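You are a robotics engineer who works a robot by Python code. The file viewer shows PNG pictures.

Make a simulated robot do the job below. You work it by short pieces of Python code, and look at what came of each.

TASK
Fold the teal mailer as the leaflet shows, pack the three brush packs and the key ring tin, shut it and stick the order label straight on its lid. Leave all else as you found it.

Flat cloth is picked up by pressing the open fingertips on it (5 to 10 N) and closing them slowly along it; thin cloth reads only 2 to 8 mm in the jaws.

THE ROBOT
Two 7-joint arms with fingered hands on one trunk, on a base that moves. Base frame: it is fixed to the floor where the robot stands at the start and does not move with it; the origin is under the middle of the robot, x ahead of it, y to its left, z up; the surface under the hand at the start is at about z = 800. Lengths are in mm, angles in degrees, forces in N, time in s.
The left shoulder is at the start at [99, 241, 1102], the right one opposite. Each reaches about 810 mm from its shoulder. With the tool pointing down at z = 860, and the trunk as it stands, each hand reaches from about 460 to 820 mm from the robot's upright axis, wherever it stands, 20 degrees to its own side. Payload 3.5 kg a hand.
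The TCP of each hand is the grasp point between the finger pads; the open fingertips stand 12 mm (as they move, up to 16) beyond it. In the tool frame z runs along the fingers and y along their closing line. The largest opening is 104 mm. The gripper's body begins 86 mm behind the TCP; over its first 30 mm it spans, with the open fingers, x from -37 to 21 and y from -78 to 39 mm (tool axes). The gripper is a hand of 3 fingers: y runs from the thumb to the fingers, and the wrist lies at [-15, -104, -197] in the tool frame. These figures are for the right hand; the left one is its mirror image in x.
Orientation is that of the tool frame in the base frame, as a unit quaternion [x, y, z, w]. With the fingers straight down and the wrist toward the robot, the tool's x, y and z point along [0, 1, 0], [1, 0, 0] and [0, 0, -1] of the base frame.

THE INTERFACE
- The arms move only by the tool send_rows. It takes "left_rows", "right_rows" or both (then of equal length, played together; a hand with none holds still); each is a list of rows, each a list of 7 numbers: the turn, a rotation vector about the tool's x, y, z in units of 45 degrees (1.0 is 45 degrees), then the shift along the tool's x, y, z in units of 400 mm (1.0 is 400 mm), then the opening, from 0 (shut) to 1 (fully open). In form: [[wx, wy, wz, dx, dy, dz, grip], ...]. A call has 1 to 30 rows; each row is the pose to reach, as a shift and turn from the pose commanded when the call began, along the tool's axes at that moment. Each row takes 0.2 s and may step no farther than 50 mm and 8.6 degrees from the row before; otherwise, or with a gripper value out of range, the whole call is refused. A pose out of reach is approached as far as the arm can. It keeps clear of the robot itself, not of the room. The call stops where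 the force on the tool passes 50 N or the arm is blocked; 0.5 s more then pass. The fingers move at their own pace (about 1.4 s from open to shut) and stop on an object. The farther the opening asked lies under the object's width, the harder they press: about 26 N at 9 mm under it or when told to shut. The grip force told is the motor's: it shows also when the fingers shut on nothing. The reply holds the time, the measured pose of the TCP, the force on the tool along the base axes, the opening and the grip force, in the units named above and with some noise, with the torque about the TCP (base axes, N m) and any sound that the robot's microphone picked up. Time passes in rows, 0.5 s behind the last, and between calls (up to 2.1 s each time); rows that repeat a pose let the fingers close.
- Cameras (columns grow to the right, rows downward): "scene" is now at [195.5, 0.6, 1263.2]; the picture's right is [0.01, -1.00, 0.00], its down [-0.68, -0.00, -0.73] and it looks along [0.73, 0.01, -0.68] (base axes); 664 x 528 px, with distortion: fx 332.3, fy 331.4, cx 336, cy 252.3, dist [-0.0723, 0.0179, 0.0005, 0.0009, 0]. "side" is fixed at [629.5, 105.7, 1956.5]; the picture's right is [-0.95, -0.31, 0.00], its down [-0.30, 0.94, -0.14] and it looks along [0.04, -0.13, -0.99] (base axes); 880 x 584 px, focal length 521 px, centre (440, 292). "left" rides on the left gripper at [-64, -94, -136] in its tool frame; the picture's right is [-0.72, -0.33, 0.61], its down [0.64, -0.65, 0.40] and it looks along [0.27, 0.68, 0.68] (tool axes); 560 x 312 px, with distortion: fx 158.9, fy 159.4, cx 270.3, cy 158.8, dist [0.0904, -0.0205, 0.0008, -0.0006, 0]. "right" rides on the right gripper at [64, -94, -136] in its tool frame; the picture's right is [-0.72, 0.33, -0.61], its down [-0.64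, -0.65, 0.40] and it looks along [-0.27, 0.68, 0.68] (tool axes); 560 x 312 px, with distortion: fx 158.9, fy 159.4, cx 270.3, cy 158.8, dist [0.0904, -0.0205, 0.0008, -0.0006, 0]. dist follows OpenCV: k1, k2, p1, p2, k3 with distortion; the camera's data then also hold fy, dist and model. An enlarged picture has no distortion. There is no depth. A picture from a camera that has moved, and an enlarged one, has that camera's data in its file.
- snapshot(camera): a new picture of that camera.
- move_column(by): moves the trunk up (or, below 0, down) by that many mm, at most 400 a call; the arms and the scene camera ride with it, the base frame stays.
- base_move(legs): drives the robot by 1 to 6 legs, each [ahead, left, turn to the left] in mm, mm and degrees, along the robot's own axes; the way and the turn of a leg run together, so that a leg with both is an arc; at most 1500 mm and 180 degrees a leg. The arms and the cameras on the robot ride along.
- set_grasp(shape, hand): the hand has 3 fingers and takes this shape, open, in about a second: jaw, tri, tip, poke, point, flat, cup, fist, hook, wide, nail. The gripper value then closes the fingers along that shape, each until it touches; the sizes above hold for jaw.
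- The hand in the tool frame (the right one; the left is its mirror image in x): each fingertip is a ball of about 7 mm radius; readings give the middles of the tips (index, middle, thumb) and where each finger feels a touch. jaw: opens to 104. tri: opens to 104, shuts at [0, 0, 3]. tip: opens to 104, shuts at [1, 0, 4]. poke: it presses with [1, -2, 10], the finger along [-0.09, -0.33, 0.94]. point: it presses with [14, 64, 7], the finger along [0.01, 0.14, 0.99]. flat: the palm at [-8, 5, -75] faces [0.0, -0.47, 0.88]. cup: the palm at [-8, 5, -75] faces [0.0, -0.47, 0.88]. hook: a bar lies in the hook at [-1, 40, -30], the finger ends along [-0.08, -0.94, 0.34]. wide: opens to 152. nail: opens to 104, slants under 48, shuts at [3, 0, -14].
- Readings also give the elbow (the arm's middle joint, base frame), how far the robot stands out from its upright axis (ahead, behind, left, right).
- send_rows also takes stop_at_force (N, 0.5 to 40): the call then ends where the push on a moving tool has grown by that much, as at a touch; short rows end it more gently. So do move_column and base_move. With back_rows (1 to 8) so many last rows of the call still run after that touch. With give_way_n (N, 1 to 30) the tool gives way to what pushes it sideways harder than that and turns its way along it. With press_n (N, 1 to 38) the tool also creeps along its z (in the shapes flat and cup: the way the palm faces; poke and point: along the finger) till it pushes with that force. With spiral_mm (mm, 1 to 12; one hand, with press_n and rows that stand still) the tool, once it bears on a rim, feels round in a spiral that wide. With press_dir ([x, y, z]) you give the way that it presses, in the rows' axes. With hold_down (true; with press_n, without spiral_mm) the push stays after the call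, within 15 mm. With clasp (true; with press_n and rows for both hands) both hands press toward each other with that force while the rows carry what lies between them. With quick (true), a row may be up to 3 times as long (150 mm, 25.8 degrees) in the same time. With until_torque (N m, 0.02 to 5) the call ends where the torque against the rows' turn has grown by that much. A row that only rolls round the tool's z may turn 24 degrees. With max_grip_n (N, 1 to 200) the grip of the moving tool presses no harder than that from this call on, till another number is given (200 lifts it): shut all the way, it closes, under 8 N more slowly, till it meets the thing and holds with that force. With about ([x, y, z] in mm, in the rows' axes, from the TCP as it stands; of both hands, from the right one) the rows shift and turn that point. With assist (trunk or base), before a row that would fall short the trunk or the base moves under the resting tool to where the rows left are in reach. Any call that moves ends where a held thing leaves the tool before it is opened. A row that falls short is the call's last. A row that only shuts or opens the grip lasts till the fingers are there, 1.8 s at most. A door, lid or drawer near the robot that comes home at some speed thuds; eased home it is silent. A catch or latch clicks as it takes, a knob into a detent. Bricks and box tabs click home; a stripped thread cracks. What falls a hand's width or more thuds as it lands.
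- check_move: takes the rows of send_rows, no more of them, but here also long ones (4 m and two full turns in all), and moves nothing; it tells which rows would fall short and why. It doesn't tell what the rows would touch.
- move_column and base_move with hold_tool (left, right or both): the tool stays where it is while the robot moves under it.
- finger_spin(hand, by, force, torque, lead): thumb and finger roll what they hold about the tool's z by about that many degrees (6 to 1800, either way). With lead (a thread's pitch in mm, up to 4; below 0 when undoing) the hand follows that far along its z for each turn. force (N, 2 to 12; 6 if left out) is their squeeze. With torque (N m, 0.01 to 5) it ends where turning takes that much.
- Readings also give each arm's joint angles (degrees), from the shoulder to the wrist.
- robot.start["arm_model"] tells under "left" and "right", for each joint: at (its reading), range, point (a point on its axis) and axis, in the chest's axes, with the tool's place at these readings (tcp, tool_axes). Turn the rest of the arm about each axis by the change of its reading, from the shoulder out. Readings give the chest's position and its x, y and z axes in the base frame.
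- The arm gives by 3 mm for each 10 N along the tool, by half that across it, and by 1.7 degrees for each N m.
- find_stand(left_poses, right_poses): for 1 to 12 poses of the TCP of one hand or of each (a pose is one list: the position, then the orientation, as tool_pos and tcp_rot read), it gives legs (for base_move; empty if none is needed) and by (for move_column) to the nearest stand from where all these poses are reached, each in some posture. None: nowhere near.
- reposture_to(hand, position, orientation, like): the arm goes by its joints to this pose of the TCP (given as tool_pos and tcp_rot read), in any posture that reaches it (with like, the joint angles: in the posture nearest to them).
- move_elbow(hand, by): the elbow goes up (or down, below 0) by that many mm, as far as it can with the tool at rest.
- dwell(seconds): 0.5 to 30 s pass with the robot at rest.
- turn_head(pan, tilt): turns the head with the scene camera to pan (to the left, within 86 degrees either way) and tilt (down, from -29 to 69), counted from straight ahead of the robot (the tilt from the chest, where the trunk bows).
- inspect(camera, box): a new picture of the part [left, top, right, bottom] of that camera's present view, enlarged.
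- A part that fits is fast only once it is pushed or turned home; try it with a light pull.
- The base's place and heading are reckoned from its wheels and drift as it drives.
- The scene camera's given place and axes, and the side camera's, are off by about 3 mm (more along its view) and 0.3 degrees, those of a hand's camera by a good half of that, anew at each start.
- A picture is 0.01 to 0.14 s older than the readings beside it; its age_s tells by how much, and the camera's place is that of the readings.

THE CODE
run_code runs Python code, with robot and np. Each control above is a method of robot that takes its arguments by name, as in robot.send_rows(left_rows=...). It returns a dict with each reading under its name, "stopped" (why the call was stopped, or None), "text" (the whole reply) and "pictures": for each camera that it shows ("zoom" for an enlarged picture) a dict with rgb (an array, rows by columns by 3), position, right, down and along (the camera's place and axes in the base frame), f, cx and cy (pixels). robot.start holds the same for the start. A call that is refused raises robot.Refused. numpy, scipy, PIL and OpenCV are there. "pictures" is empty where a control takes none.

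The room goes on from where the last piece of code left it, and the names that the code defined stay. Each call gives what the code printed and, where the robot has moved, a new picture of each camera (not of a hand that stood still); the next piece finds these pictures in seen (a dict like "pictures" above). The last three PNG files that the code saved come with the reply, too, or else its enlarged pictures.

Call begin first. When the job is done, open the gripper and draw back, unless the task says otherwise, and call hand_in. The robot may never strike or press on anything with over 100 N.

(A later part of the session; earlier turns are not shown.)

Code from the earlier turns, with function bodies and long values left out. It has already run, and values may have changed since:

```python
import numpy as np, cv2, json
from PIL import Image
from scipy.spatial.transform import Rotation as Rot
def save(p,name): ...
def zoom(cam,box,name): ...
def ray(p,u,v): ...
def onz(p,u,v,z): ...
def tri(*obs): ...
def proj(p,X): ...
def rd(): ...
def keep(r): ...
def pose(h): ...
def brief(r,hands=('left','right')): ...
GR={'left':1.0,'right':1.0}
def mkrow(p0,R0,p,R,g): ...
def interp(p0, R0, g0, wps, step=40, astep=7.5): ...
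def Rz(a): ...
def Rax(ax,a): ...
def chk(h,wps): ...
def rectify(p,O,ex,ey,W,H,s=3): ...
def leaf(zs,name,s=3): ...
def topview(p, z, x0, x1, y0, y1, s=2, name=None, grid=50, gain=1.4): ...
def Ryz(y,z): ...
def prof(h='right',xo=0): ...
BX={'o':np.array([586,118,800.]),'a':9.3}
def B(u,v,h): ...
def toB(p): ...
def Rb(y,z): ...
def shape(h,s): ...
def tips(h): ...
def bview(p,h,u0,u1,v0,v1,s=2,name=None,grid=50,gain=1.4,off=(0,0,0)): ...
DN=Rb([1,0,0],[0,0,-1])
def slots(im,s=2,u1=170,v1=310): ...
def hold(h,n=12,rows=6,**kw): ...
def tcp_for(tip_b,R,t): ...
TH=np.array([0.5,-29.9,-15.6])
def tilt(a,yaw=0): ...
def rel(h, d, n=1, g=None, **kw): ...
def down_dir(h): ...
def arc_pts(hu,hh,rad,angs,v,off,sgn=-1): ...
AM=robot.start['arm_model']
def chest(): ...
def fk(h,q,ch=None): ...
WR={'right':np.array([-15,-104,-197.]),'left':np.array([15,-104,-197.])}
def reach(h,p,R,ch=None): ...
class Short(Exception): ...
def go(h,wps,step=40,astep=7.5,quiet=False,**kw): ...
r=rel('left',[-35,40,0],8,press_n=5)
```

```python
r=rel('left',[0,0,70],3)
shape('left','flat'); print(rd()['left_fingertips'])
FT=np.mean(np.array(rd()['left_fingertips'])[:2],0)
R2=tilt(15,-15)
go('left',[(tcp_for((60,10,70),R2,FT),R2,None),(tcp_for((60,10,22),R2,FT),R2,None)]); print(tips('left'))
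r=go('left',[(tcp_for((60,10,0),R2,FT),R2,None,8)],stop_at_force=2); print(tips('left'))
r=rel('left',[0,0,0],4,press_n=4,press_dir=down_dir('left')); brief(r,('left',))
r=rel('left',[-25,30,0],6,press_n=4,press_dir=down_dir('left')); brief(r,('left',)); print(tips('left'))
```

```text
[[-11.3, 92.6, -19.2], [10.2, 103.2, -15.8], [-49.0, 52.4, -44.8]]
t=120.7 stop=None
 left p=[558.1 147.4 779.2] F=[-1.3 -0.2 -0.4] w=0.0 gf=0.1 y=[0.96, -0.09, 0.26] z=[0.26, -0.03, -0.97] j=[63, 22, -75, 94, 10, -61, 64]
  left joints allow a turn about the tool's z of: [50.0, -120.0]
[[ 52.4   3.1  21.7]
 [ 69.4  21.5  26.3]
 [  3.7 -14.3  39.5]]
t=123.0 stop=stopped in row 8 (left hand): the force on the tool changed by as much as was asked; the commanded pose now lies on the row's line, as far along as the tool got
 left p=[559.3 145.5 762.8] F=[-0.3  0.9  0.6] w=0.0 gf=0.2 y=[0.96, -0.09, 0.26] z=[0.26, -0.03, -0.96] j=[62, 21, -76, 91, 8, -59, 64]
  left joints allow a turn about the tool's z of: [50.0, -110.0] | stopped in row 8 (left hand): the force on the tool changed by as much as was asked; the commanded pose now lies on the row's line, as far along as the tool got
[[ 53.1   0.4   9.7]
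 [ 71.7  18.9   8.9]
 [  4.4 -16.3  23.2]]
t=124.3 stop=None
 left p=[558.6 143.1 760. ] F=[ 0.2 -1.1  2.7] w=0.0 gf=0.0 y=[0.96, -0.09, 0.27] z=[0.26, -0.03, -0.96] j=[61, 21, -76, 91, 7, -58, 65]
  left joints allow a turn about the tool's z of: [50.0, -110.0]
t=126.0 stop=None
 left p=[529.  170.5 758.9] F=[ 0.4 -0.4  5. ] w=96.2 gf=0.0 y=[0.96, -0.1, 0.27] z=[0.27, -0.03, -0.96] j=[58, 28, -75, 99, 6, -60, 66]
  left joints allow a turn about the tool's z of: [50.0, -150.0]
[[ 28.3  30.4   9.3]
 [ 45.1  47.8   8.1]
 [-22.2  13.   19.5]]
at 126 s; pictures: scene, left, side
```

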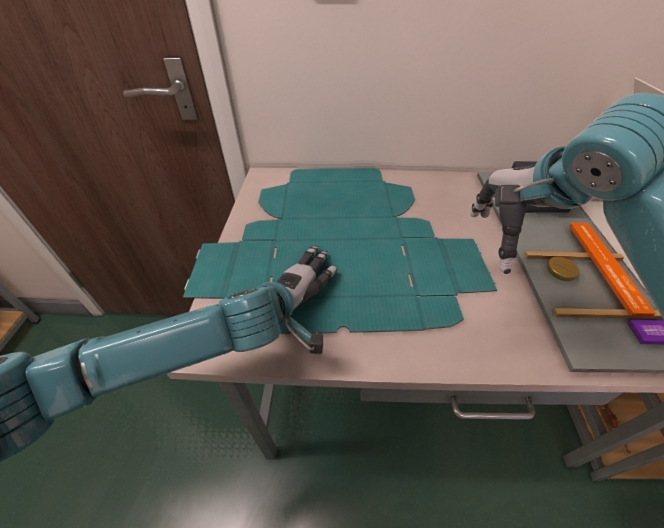

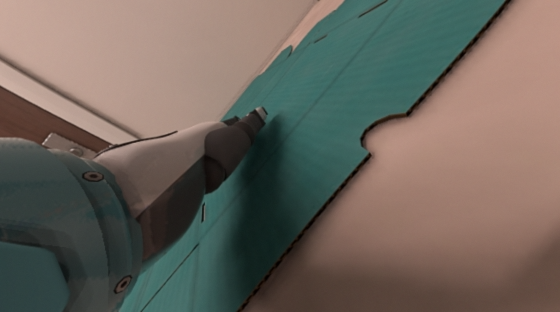

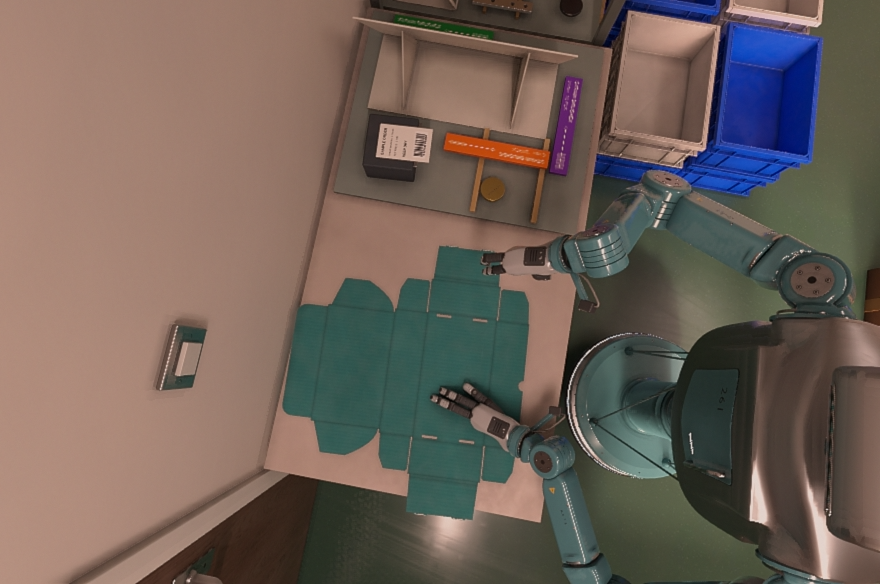

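```python
r=rel('left',[0,0,60],3)
go('left',[(B(0,260,150),DN,None)],quiet=True)
shape('left','poke'); shape('right','poke')
print(rd()['left_fingertips'],rd()['right_fingertips'])
SOFF=np.array([-2.7,1.9,0])   # where the side camera shows a point, minus where the arms have it
def sidez(u0,u1,v0,v1,h=0):
    sd=robot.start['pictures']['side']
    c=proj(sd,[B(u,v,hh) for u in (u0,u1) for v in (v0,v1) for hh in (0,h)])
    lo=np.maximum(c.min(0)-3,0);hi=np.minimum(c.max(0)+3,[880,584])
    z=robot.inspect(camera='side',box=[int(lo[0]),int(lo[1]),int(hi[0]),int(hi[1])])['pictures']['zoom']
    z=dict(z); z['position']=np.array(z['position'])-SOFF
    return z
def fit_slots(p,update=True,u=130,v=200,h=2):
    im=bview(p,h,-u,u,-v,v,2,grid=0)
    m=(im[...,0].astype(int)>im[...,1]).astype(np.uint8)
    n,lab,st,c=cv2.connectedComponentsWithStats(m)
    S=np.array([(u-c[i][1]/2,v-c[i][0]/2) for i in range(1,n) if 250<st[i][4]<900 and 52<st[i][3]<75 and st[i][2]<30])
    print('slots',S.tolist())
    if len(S)<2: return
    T=np.stack([np.sign(S[:,0]-(S[:,0].mean() if np.ptp(S[:,0])>50 else 0))*40.6,np.sign(S[:,1])*132],1)
    a=S-S.mean(0);b=T-T.mean(0)
    ang=np.degrees(np.arctan2((b[:,0]*a[:,1]-b[:,1]*a[:,0]).sum(),(a*b).sum()))
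    t=S.mean(0)-Rz(ang).apply([*T.mean(0),0])[:2]
    print('shift',t,'turn %.2f'%ang)
    if update: BX['o']=B(t[0],t[1],0); BX['a']+=ang; print(BX)
z=sidez(-130,130,-200,200); fit_slots(z)
def go2(wl,wr,step=40,astep=7.5,quiet=False,**kw):
    # equal numbers of waypoints; each leg is played together
    S={h:(*pose(h),GR[h]) for h in ('left','right')}; path={'left':[],'right':[]}; cur=dict(S)
    for a,b in zip(wl,wr):
        n=max(len(interp(*cur['left'],[a],step,astep)),len(interp(*cur['right'],[b],step,astep)))
        for h,w in (('left',a),('right',b)):
            seg=interp(*cur[h],[tuple(w[:3])+(n,)],step,astep); path[h]+=seg; cur[h]=seg[-1]
    for h in path:
        d=max(reach(h,c[0],c[1]) for c in path[h])
        if d>572: raise Short(h+' too far %.0f'%d)
    for i in range(0,len(path['left']),30):
        rows={h+'_rows':[mkrow(S[h][0],S[h][1],*c) for c in path[h][i:i+30]] for h in path}
        r=keep(robot.send_rows(**rows,**kw))
        for h in path: S[h]=path[h][i:i+30][-1]; GR[h]=S[h][2]
        if 'out of reach' in r['text'] or (r['stopped'] and 'as was asked' not in r['stopped']):
            brief(r); raise Short(str(r['stopped']))
        if r['stopped']: break
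    if not quiet: brief(r)
    return r
DN=tilt(0)
PK={h:np.array(rd()[h+'_fingertips'][0]) for h in ('left','right')}
def pk(h,t,R): return (tcp_for(t,R,PK[h]),R,None)
go2([pk('left',(92,228,80),DN),pk('left',(92,228,20),DN)],[pk('right',(92,-228,80),DN),pk('right',(92,-228,20),DN)])
for h,v in (('left',228),('right',-228)):
    go(h,[pk(h,(92,v,0),DN)+(8,)],stop_at_force=2); print(tips(h)[0])
```

```text
[[-2.3, 0.7, 2.8], [9.6, -4.5, -46.8], [-6.4, -3.2, -41.1]] [[0.8, 10.5, 5.0], [-9.2, -3.1, -42.0], [35.9, 39.5, -31.1]]
slots [[47.04614093959732, -130.97902684563758], [39.79248366013071, 133.0], [-33.714765100671144, -133.23909395973152], [-40.88023450586266, 130.76549413735341]]
shift [ 3.1 -0.1] turn 1.57
{'o': array([593.3, 117.1, 800. ]), 'a': np.float64(10.866964707885632)}
t=133.5 stop=None
 left p=[636.4 356.6 821.4] F=[-0.7  0.5 -0.3] w=0.2 gf=0.2 y=[0.98, 0.19, -0.0] z=[-0.0, -0.0, -1.0] j=[77, 26, -64, 61, 43, -61, 36]
 right p=[714.4 -92.2 826.9] F=[-0.8  0.   0.1] w=0.0 gf=0.0 y=[0.98, 0.19, 0.0] z=[0.0, 0.0, -1.0] j=[68, 19, -37, 59, 30, -67, 18]
  left joints allow a turn about the tool's z of: [50.0, -60.0] | right joints allow a turn about the tool's z of: [60.0, -40.0]
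t=135.3 stop=stopped in row 7 (left hand): the force on the tool changed by as much as was asked; the commanded pose now lies on the row's line, as far along as the tool got
 left p=[640.  361.8 811.3] F=[0.1 1.6 0. ] w=0.2 gf=0.0 y=[0.98, 0.19, -0.0] z=[-0.0, -0.0, -1.0] j=[76, 25, -64, 58, 43, -59, 35]
  left joints allow a turn about the tool's z of: [40.0, -50.0] | stopped in row 7 (left hand): the force on the tool changed by as much as was asked; the commanded pose now lies on the row's line, as far along as the tool got
[ 92.1 230.    8.8]
t=137.3 stop=stopped in row 8 (right hand): the force on the tool changed by as much as was asked; the commanded pose now lies on the row's line, as far along as the tool got
 right p=[717.3 -93.2 813.1] F=[-1.  -0.1  0.6] w=0.0 gf=0.1 y=[0.98, 0.19, 0.0] z=[0.0, 0.0, -1.0] j=[67, 18, -37, 57, 30, -64, 18]
  right joints allow a turn about the tool's z of: [60.0, -40.0] | stopped in row 8 (right hand): the force on the tool changed by as much as was asked; the commanded pose now lies on the row's line, as far along as the tool got
[  88.9 -229.4    7.9]
at 137 s; pictures: scene, right, left, side, 125_zoom.png
```

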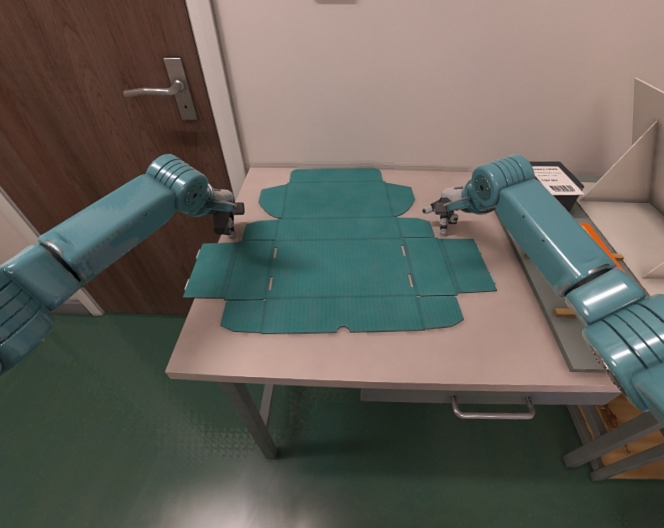

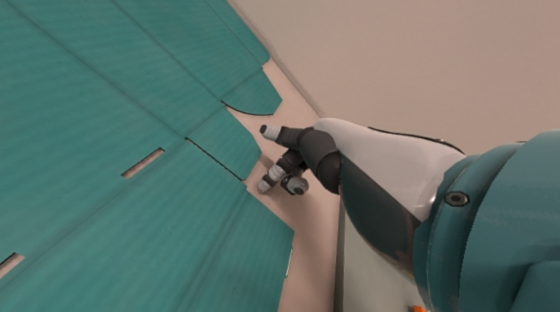

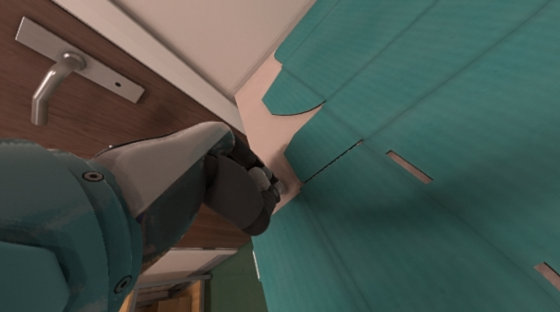

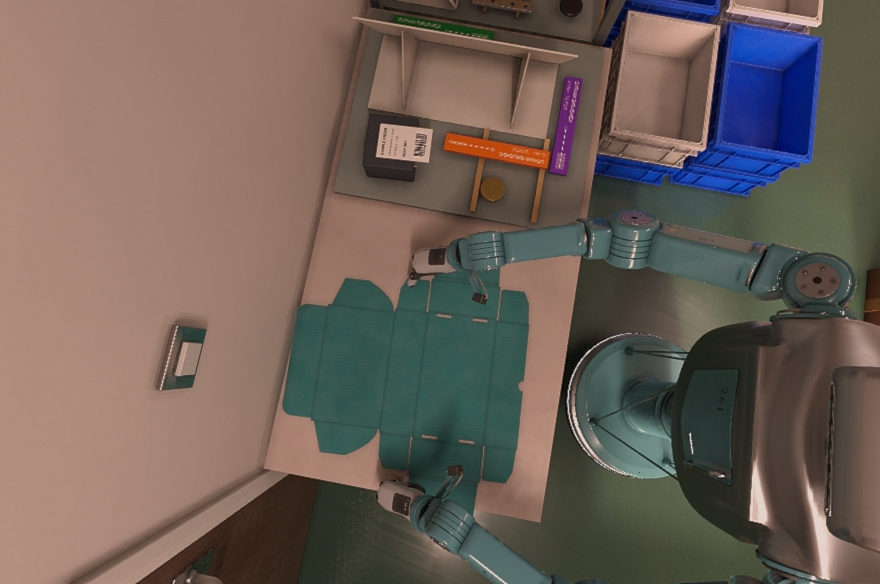

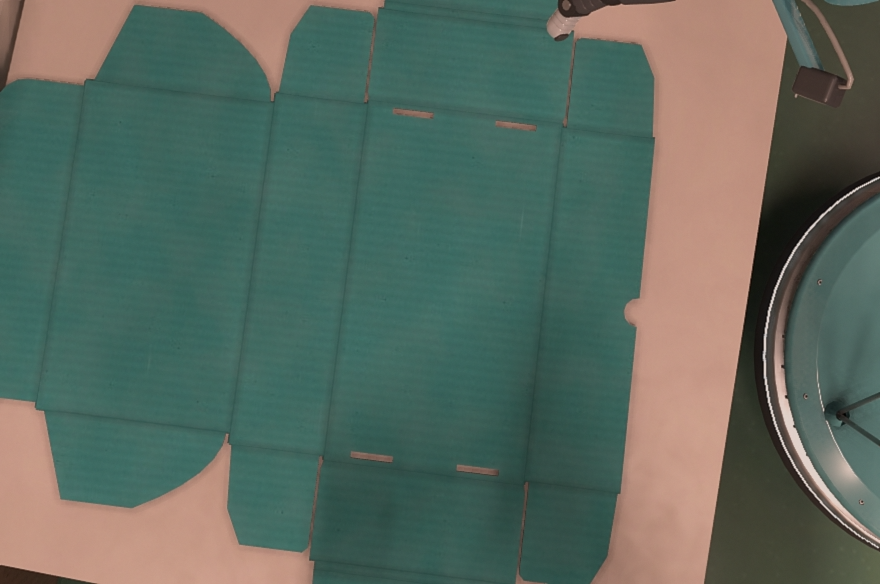

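```python
def rel2(dl,dr,n=1,**kw):
    rows={}
    for h,d in (('left',dl),('right',dr)):
        p,R=pose(h); dd=R.inv().apply(Rz(BX['a']).apply(d))/400
        rows[h+'_rows']=[[0,0,0]+[float(x) for x in dd*(i+1)/n]+[GR[h]] for i in range(n)]
    return keep(robot.send_rows(**rows,**kw))
r=rel2([-113,4,0],[-138,4,0],22,press_n=1.5,press_dir=[0,0,1]); brief(r); print(tips('left')[0],tips('right')[0])
```

```text
t=142.3 stop=None
 left p=[528.7 343.9 810.9] F=[0.9 0.  3. ] w=0.2 gf=0.1 y=[0.98, 0.19, -0.0] z=[-0.0, -0.0, -1.0] j=[65, 43, -62, 98, 36, -71, 53]
 right p=[ 580.1 -115.6  812.6] F=[-0.3  0.1  1.4] w=0.0 gf=0.1 y=[0.98, 0.19, 0.0] z=[0.0, 0.0, -1.0] j=[44, 34, -33, 103, 27, -80, 34]
  left joints allow a turn about the tool's z of: [110.0, -120.0] | right joints allow a turn about the tool's z of: [140.0, -120.0]
[-20.6 233.4   8.4] [ -56.5 -223.8    9.1]
at 142 s; pictures: scene, right, left, side
```

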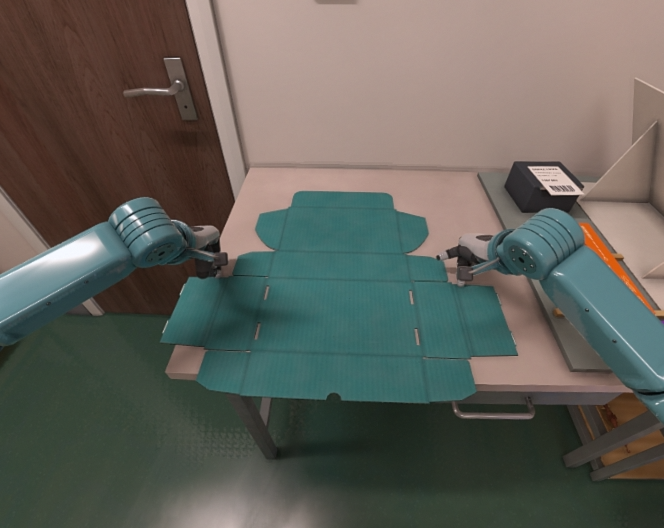

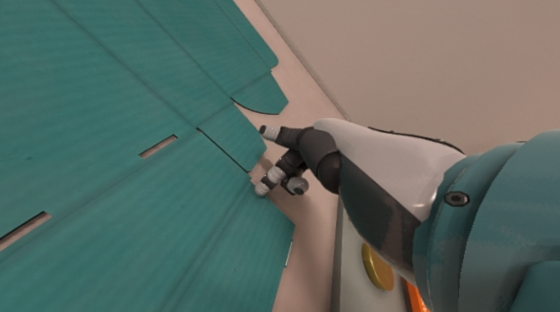

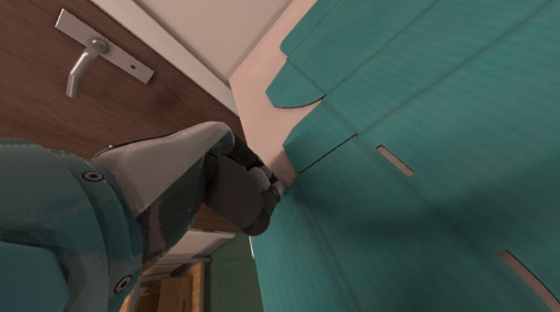

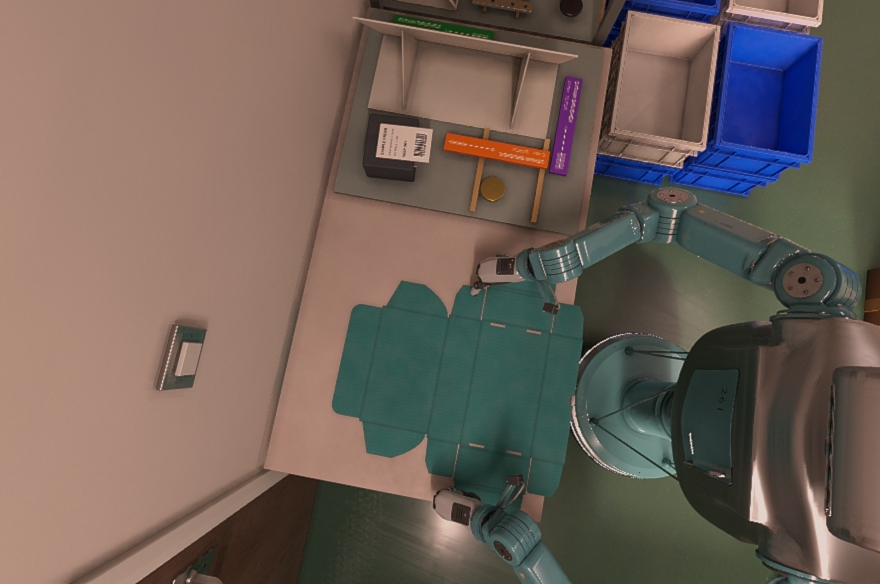

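```python
r=rel2([4,0,20],[4,0,20],2); r=rel2([30,60,130],[30,-30,130],4)
BX['o']=B(-117,8,0); BX['a']-=3.7
r=keep(robot.base_move(legs=[[-80,30,-2]])); print(r['robot x, y, heading'])
r=keep(robot.turn_head(pan=0,tilt=45))
def scenez(u0,u1,v0,v1,h=0,cam='scene'):
    sd=robot.snapshot(camera=cam)['pictures'][cam]
    c=proj(sd,[B(u,v,hh) for u in (u0,u1) for v in (v0,v1) for hh in (0,h)])
    H,W=sd['rgb'].shape[:2]
    lo=np.maximum(c.min(0)-3,0);hi=np.minimum(c.max(0)+3,[W,H])
    return robot.inspect(camera=cam,box=[int(lo[0]),int(lo[1]),int(hi[0]),int(hi[1])])['pictures']['zoom']
z=sidez(-200,200,-300,300); fit_slots(z)
z2=scenez(-130,130,-200,200); fit_slots(z2,False)
bview(z,1,-200,200,-310,310,2,'a.png')
```

```text
[-109.8, 41.8, 7.3]
slots [[45.874782608695654, 132.43652173913046], [45.12025316455696, -131.63652802893307], [-35.404513888888886, 132.61979166666669], [-36.046492659053825, -131.5179445350734]]
shift [4.9 0.5] turn -0.15
{'o': array([481.7, 103.9, 800. ]), 'a': np.float64(7.0193739242684865)}
slots [[37.828326180257505, 130.24785407725324], [36.85074626865672, -136.73987206823028], [-43.65344467640918, 130.76096033402922], [-45.134496919917865, -136.23613963039014]]
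shift [-3.5 -3. ] turn -0.27
at 147 s; pictures: scene, right, left, side, a.png
```

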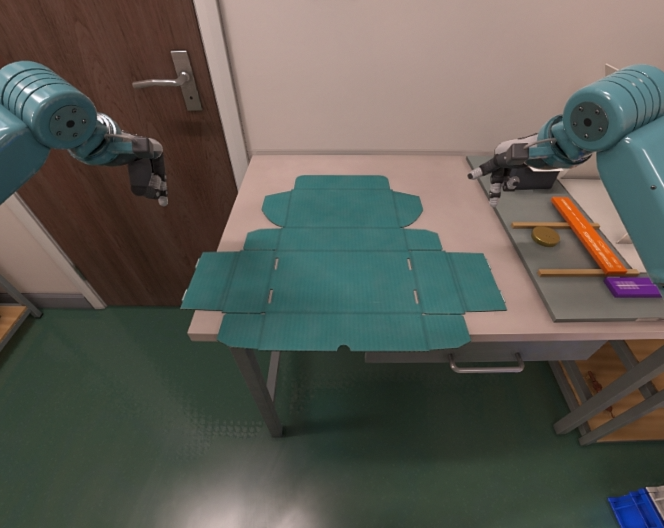

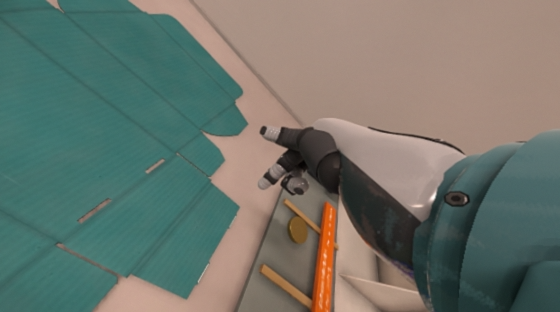

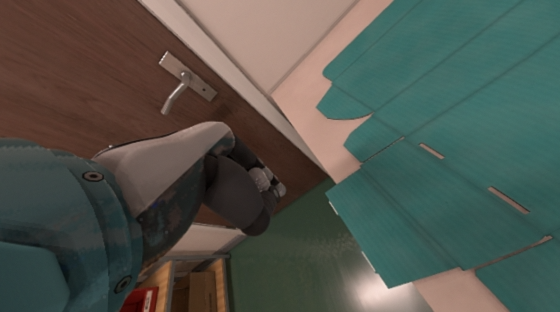

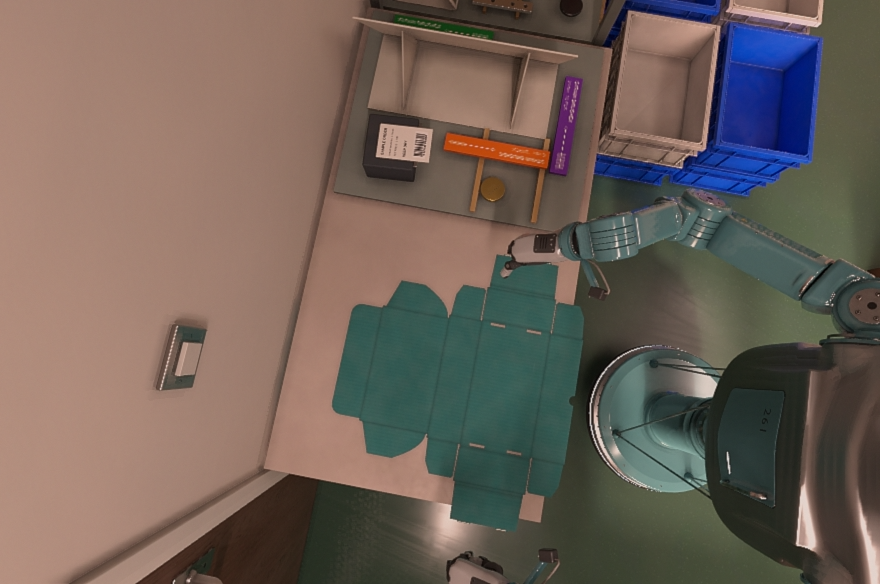

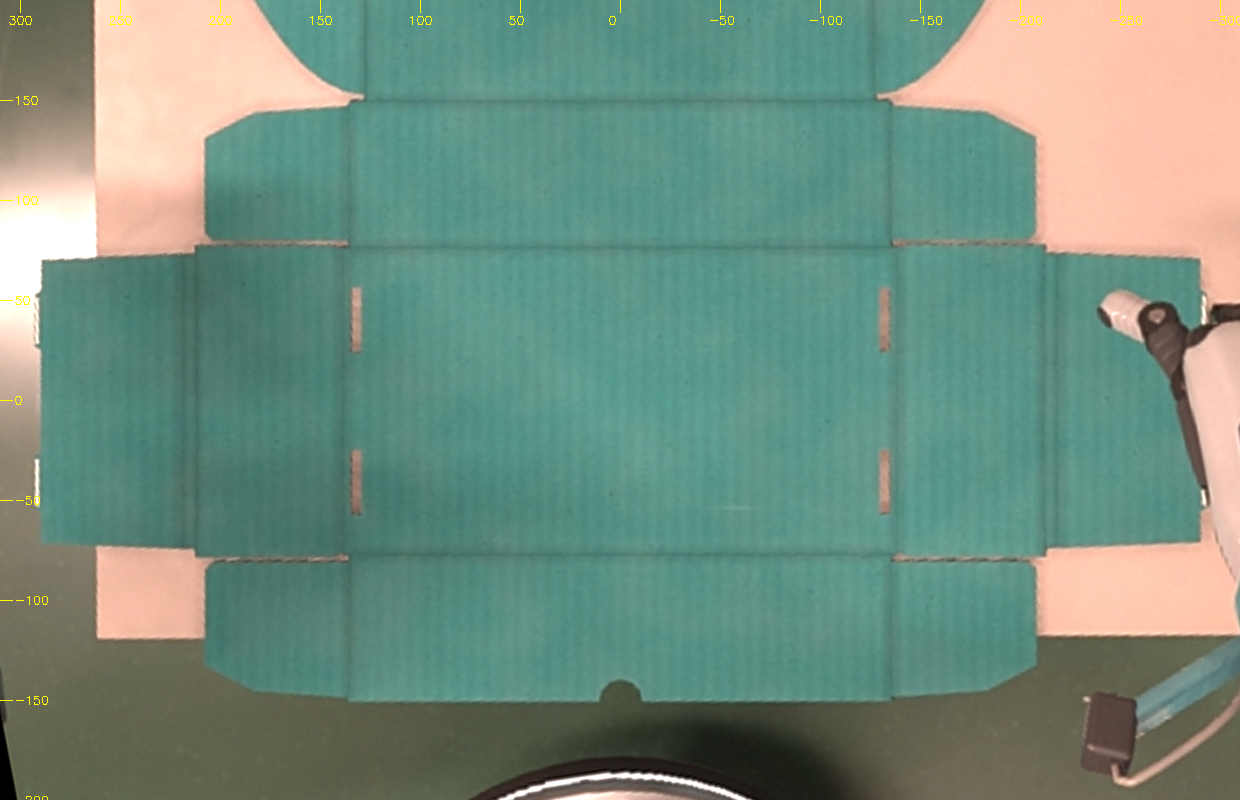

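```python
shape('left','jaw'); shape('right','nail')
RL=tilt(0,-80)
go('left',[(B(0,150,150),RL,0),(B(5,60,90),RL,0),(B(5,60,25),RL,0,4)])
go('left',[(B(5,60,5),RL,0,8)],stop_at_force=3,quiet=True)
hold('left',15); print(tips('left'))
R1=tilt(25)
go('right',[(B(-130,-100,140),R1,0.42),(tcp_for((-175,-60,60),R1,TH),R1,None,4),(tcp_for((-175,-60,-14),R1,TH),R1,None,4)]); print(tips('right'))
z=zoom('right',[180,100,400,290],'a.png')
```

```text
t=153.5 stop=None
 left p=[483.  163.9 822.7] F=[0.1 0.  0.1] w=33.0 gf=0.1 y=[0.29, -0.96, -0.0] z=[-0.0, 0.0, -1.0] j=[74, 16, -58, 61, 82, -70, -47]
  left joints allow a turn about the tool's z of: [20.0, -160.0]
t=157.2 stop=None
 left p=[479.2 162.3 815.1] F=[-1.2  0.2 15.1] w=5.5 gf=0.1 y=[0.3, -0.96, 0.0] z=[0.0, -0.0, -1.0] j=[74, 16, -60, 61, 83, -68, -48]
  left joints allow a turn about the tool's z of: [20.0, -160.0]
[[ 3.4 32.5 11.3]
 [15.6 57.7 11.1]
 [ 2.2 61.5 12.1]]
t=160.6 stop=None
 right p=[347.2  26.3 785.9] F=[-0.8  0.2  2.1] w=44.2 gf=0.1 y=[0.9, 0.11, 0.42] z=[0.42, 0.05, -0.91] j=[33, 26, -69, 125, -29, -86, 71]
  right joints allow a turn about the tool's z of: [70.0, -320.0]
[[-123.   -60.    11. ]
 [-166.2  -69.7   27. ]
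 [-176.2  -59.4  -12.4]]
at 161 s; pictures: scene, right, left, side, a.png
```

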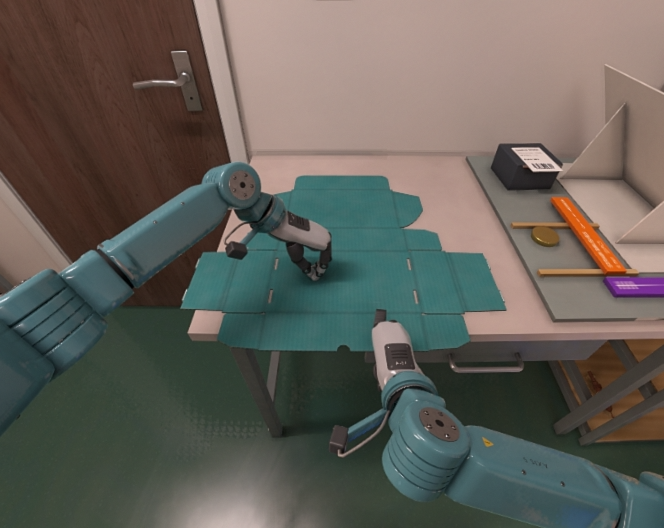

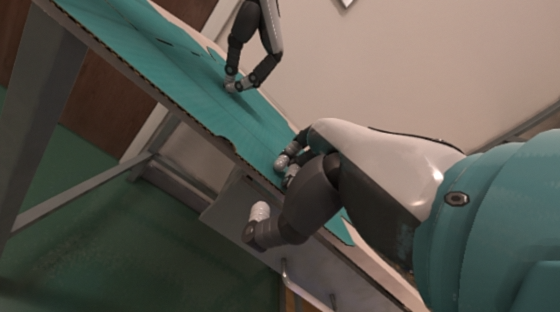

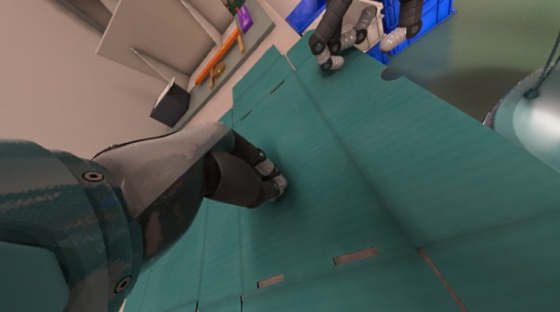

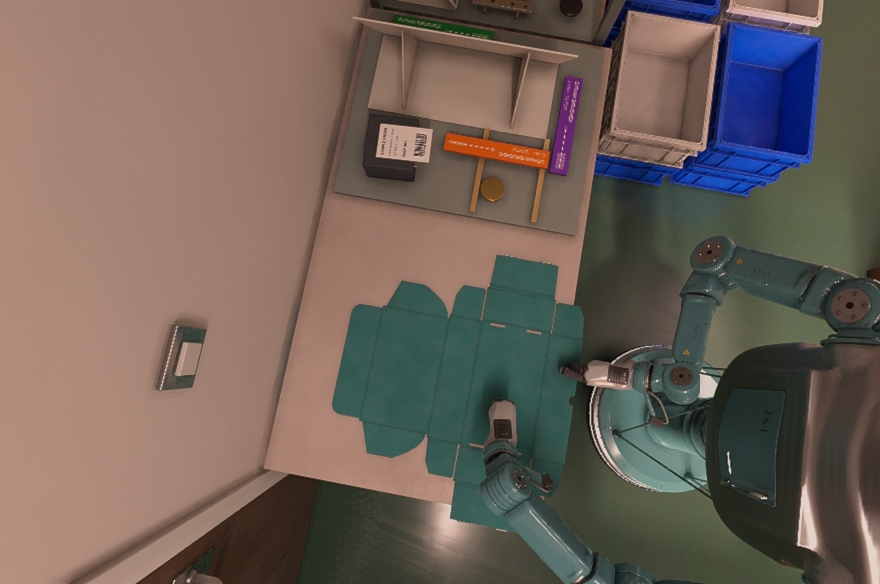

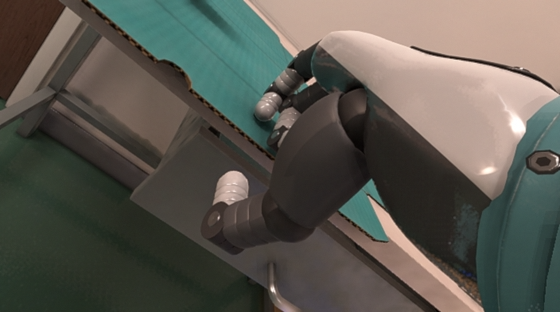

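```python
def still(h,n=5):
    r=keep(robot.send_rows(**{h+'_rows':[[0,0,0,0,0,0,GR[h]]]*n})); return r
def Fb(h): return Rz(-BX['a']).apply(rd()[h+'_wrist_force'])
def fw(th,rho=62,v=-60,off=9):
    t=np.radians(th); R=tilt(np.interp(th,[0,40,90,130],[32,25,10,0]))
    return (tcp_for((-77.5-rho*np.cos(t)-off*np.sin(t),v,2+rho*np.sin(t)-off*np.cos(t)),R,TH),R,None,2)
R1=tilt(32)
go('right',[(tcp_for((-175,-60,-12),R1,TH),R1,None,2),(tcp_for((-140,-60,-12),R1,TH),R1,None,5)],quiet=True)
for a0,a1 in ((0,15),(15,30),(30,60),(60,90)):
    go('right',[fw(a) for a in range(a0+5,a1+1,5)]+[(None,None,None,5)],quiet=True); print(a1,Fb('right'),tips('right')[2],Fb('left'))
z=zoom('left',[260,20,560,200],'a.png')
```

```text
15 [-0.6  0.1 -5. ] [-138.5  -57.9    7.3] [-1.6 -1.6 15.9]
30 [-0.9 -0.1 -5.1] [-134.8  -60.5   24.5] [ 0.4 -2.9 16. ]
60 [-2.5 -0.8 -4.4] [-115.8  -60.2   50.9] [ 1.8 -1.4 14. ]
90 [-2.6  0.6 -2.4] [-87.6 -58.6  64.7] [ 2.4 -2.2 14.1]
at 175 s; pictures: scene, right, side, a.png
```

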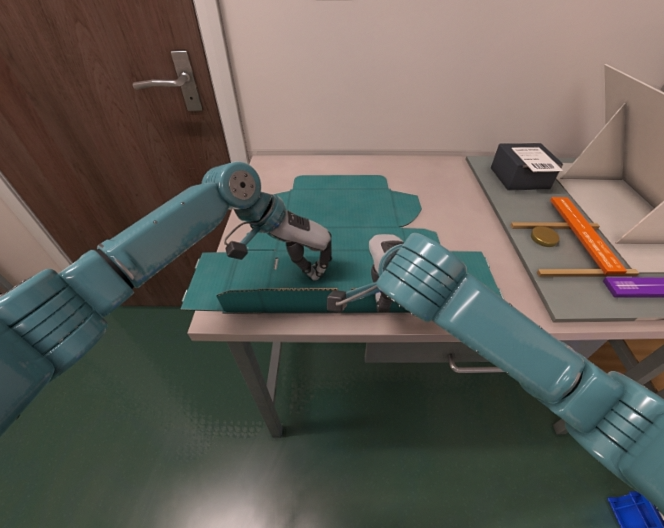

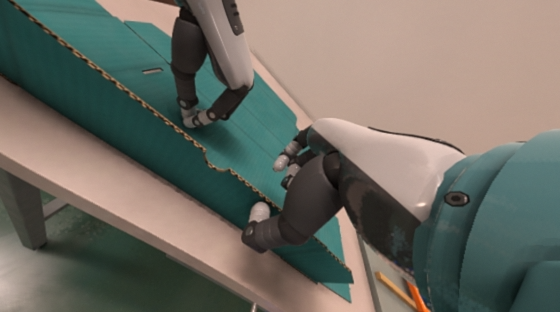

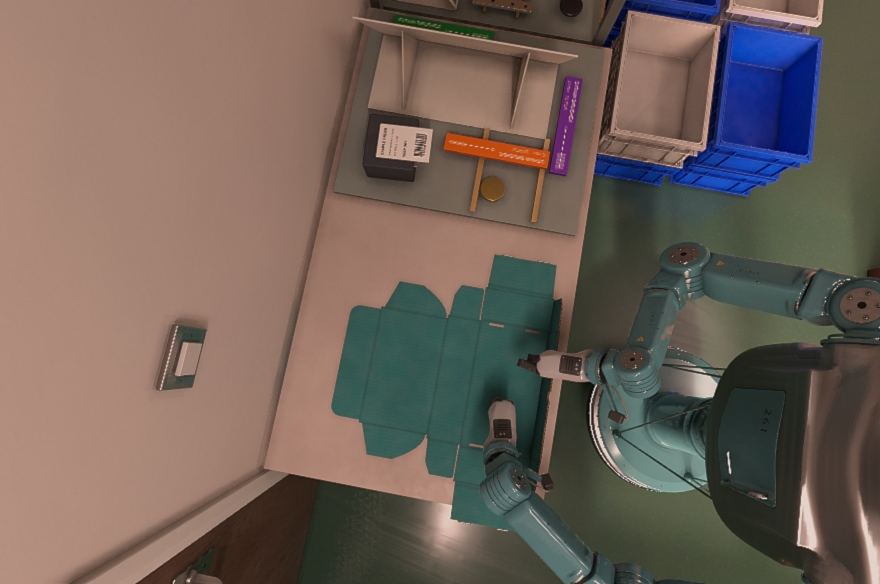

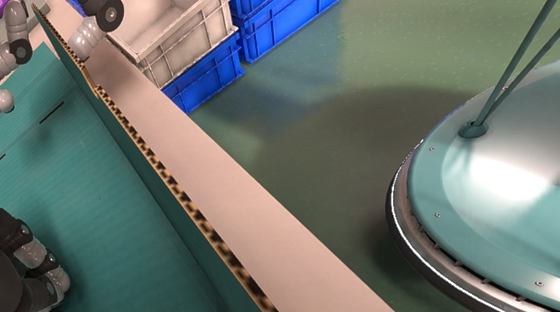

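```python
z=sidez(-160,100,-300,300); bview(z,1,-160,100,-310,310,2,'b.png')
r=rel('right',[-45,0,-10],6); print(Fb('right'))
z2=scenez(-160,100,-250,250,80); save(z2,'c.png')
z=sidez(-160,100,-300,300); fit_slots(z); save(z,'a.png')
```

```text
[ 1.   0.7 -0.2]
slots [[43.80642201834863, -131.5495412844037], [-37.96991869918699, -132.42926829268293]]
shift [1.5 0. ] turn 0.62
{'o': array([483.2, 104.1, 800. ]), 'a': np.float64(7.635722124396308)}
at 176 s; pictures: scene, right, side, b.png, c.png, a.png
```

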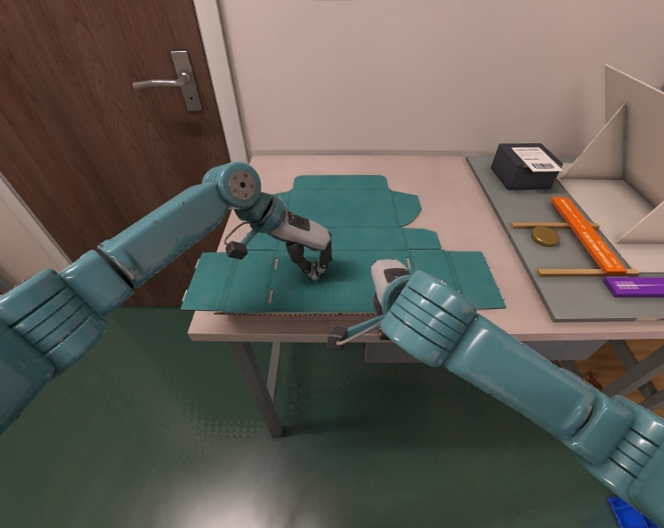

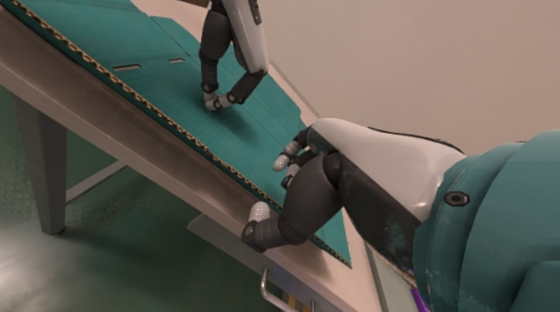

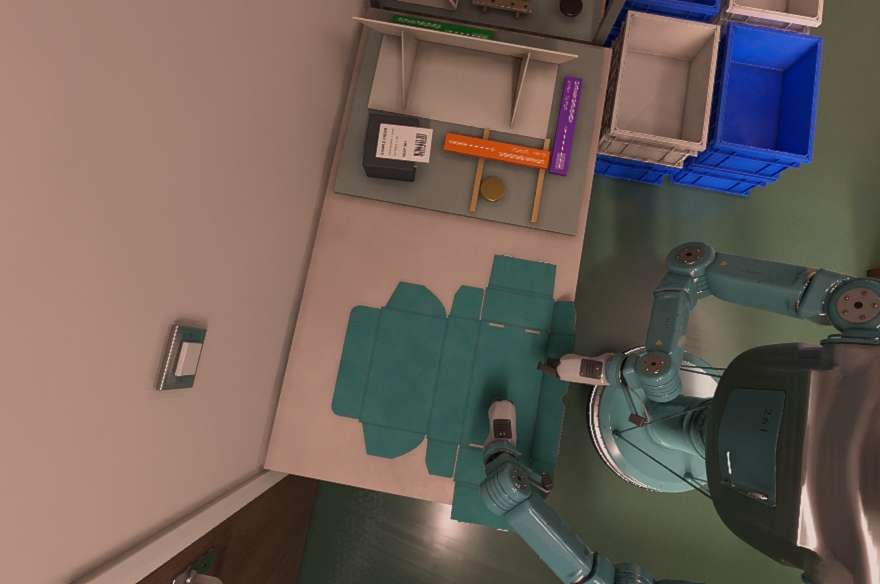

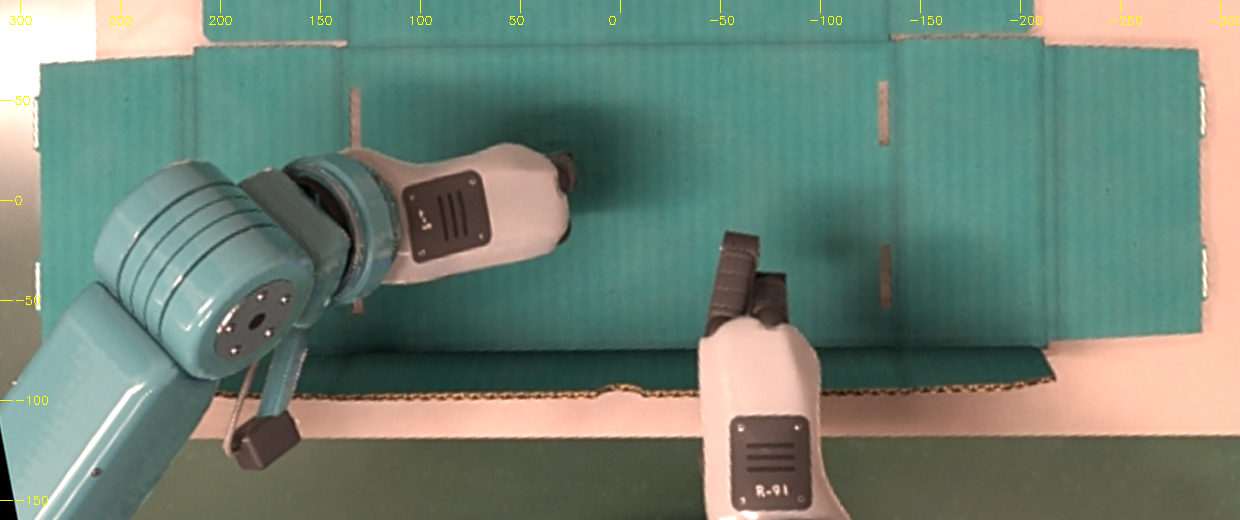

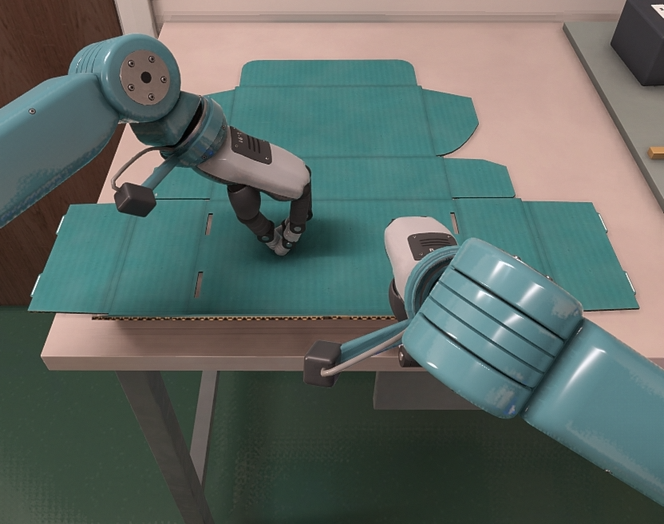

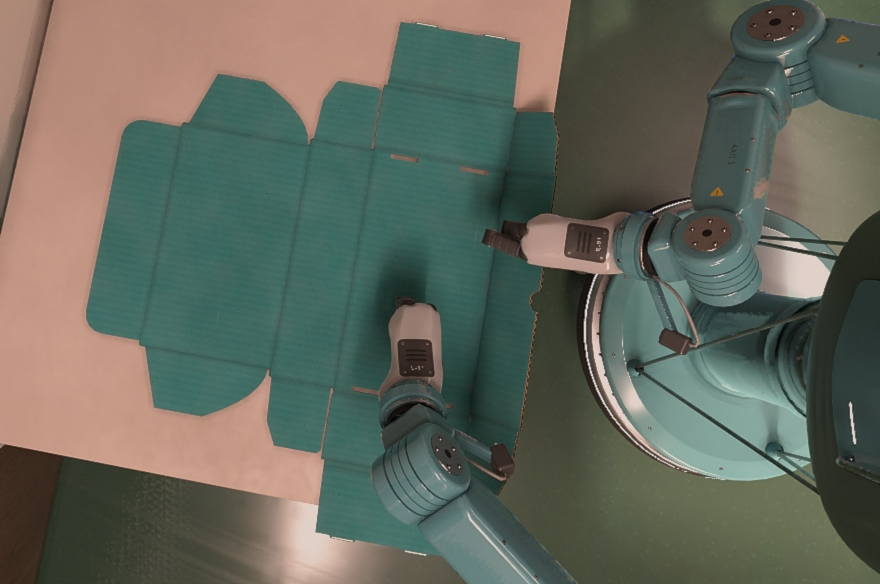

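```python
def Tm(R=None,t=(0,0,0)):
    M=np.eye(4); M[:3,3]=t
    if R is not None: M[:3,:3]=R.as_matrix()
    return M
def hinge(p,ax,a):
    return Tm(None,p)@Tm(Rax(ax,a))@Tm(None,-np.array(p,float))
ANG=dict(F=55,K=0,eFL=0,eFR=0,eKL=0,eKR=0,SL=0,SR=0,aL=0,aR=0,bL=0,bR=0,lid=0,wL=0,wR=0,T=0)
HZ=1.5
def model(A=None):
    a=dict(ANG); a.update(A or {}); out={}
    def put(n,M,pts): P=np.array([[x,y,HZ,1] for x,y in pts]); out[n]=(M@P.T).T[:,:3]
    I=np.eye(4); put('floor',I,[(-77,-138),(-77,138),(77,138),(77,-138)])
    MF=hinge((-77,0,HZ),(0,1,0),a['F']); MK=hinge((77,0,HZ),(0,-1,0),a['K'])
    put('F',MF,[(-77,-135.5),(-150,-135.5),(-150,135.5),(-77,135.5)]); put('K',MK,[(77,-135.5),(150.5,-135.5),(150.5,135.5),(77,135.5)])
    ML=MK@hinge((150.5,0,HZ),(0,-1,0),a['lid']); put('lid',ML,[(150.5,-127.5),(298,-127.5),(298,127.5),(150.5,127.5)])
    put('T',ML@hinge((298,0,HZ),(0,-1,0),a['T']),[(298,-124),(350,-123),(364,-110),(364,110),(350,123),(298,124)])
    for s,n in ((1,'L'),(-1,'R')):
        for sg,w,M in ((-1,'F',MF),(1,'K',MK)):
            put('e'+w+n,M@hinge((0,s*135.5,HZ),(s,0,0),a['e'+w+n]),[(sg*80,s*135.5),(sg*80,s*204),(sg*84,s*207.5),(sg*132,s*207.5),(sg*145,s*183),(sg*148,s*135.5)])
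        MS=hinge((0,s*138.5,HZ),(s,0,0),a['S'+n]); put('S'+n,MS,[(-78,s*138.5),(-78,s*212.5),(78,s*212.5),(78,s*138.5)])
        Ma=MS@hinge((0,s*212.5,HZ),(s,0,0),a['a'+n]); Mb=Ma@hinge((0,s*219,HZ),(s,0,0),a['b'+n])
        put('I'+n,Mb,[(-73.5,s*219),(-71,s*290),(71,s*290),(73.5,s*219)])
        put('w'+n,ML@hinge((0,s*127.5,HZ),(s,0,0),a['w'+n]),[(152,s*127.5),(158,s*148),(180,s*171),(215,s*191),(269,s*191),(291,s*127.5)])
    return out
def overlay(p,name=None,A=None,only=None,gain=1.4,up=1.5):
    im=np.clip(p['rgb'].astype(float)*gain,0,255).astype(np.uint8)
    im=cv2.resize(im,None,fx=up,fy=up,interpolation=cv2.INTER_CUBIC)
    for n,P in model(A).items():
        if only and n not in only: continue
        Q=np.concatenate([np.linspace(P[i],P[(i+1)%len(P)],6) for i in range(len(P))])
        uv=(proj(p,[B(*q) for q in Q])+0.5)*up-0.5
        cv2.polylines(im,[(uv*8).astype(np.int32)],True,(255,255,0),1,cv2.LINE_AA,3)
    if name: Image.fromarray(im).save(name)
    return im
def ang_from(p,u,v,hp,ax,rad):
    # points where the pixel's ray meets a cylinder (box frame)
    o,d=ray(p,u,v); o=toB(o)-np.array(hp,float); d=Rz(-BX['a']).apply(d); ax=np.array(ax,float)
    o2=o-ax*(o@ax); d2=d-ax*(d@ax)
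    ts=np.roots([d2@d2,2*o2@d2,o2@o2-rad**2])
    return [o+d*t.real+np.array(hp) for t in sorted(ts)]
for q in ang_from(z,536,330,(-77,0,HZ),(0,1,0),73): print(q,np.degrees(np.arctan2(q[2]-HZ,-77-q[0])))
overlay(z,'a.png'); overlay(z2,'b.png')
```

```text
[-123.    30.4   58.2] 50.92239726023837
[-144.1   34.4  -27.3] -23.23230884893521
at 176 s; pictures: a.png, b.png
```

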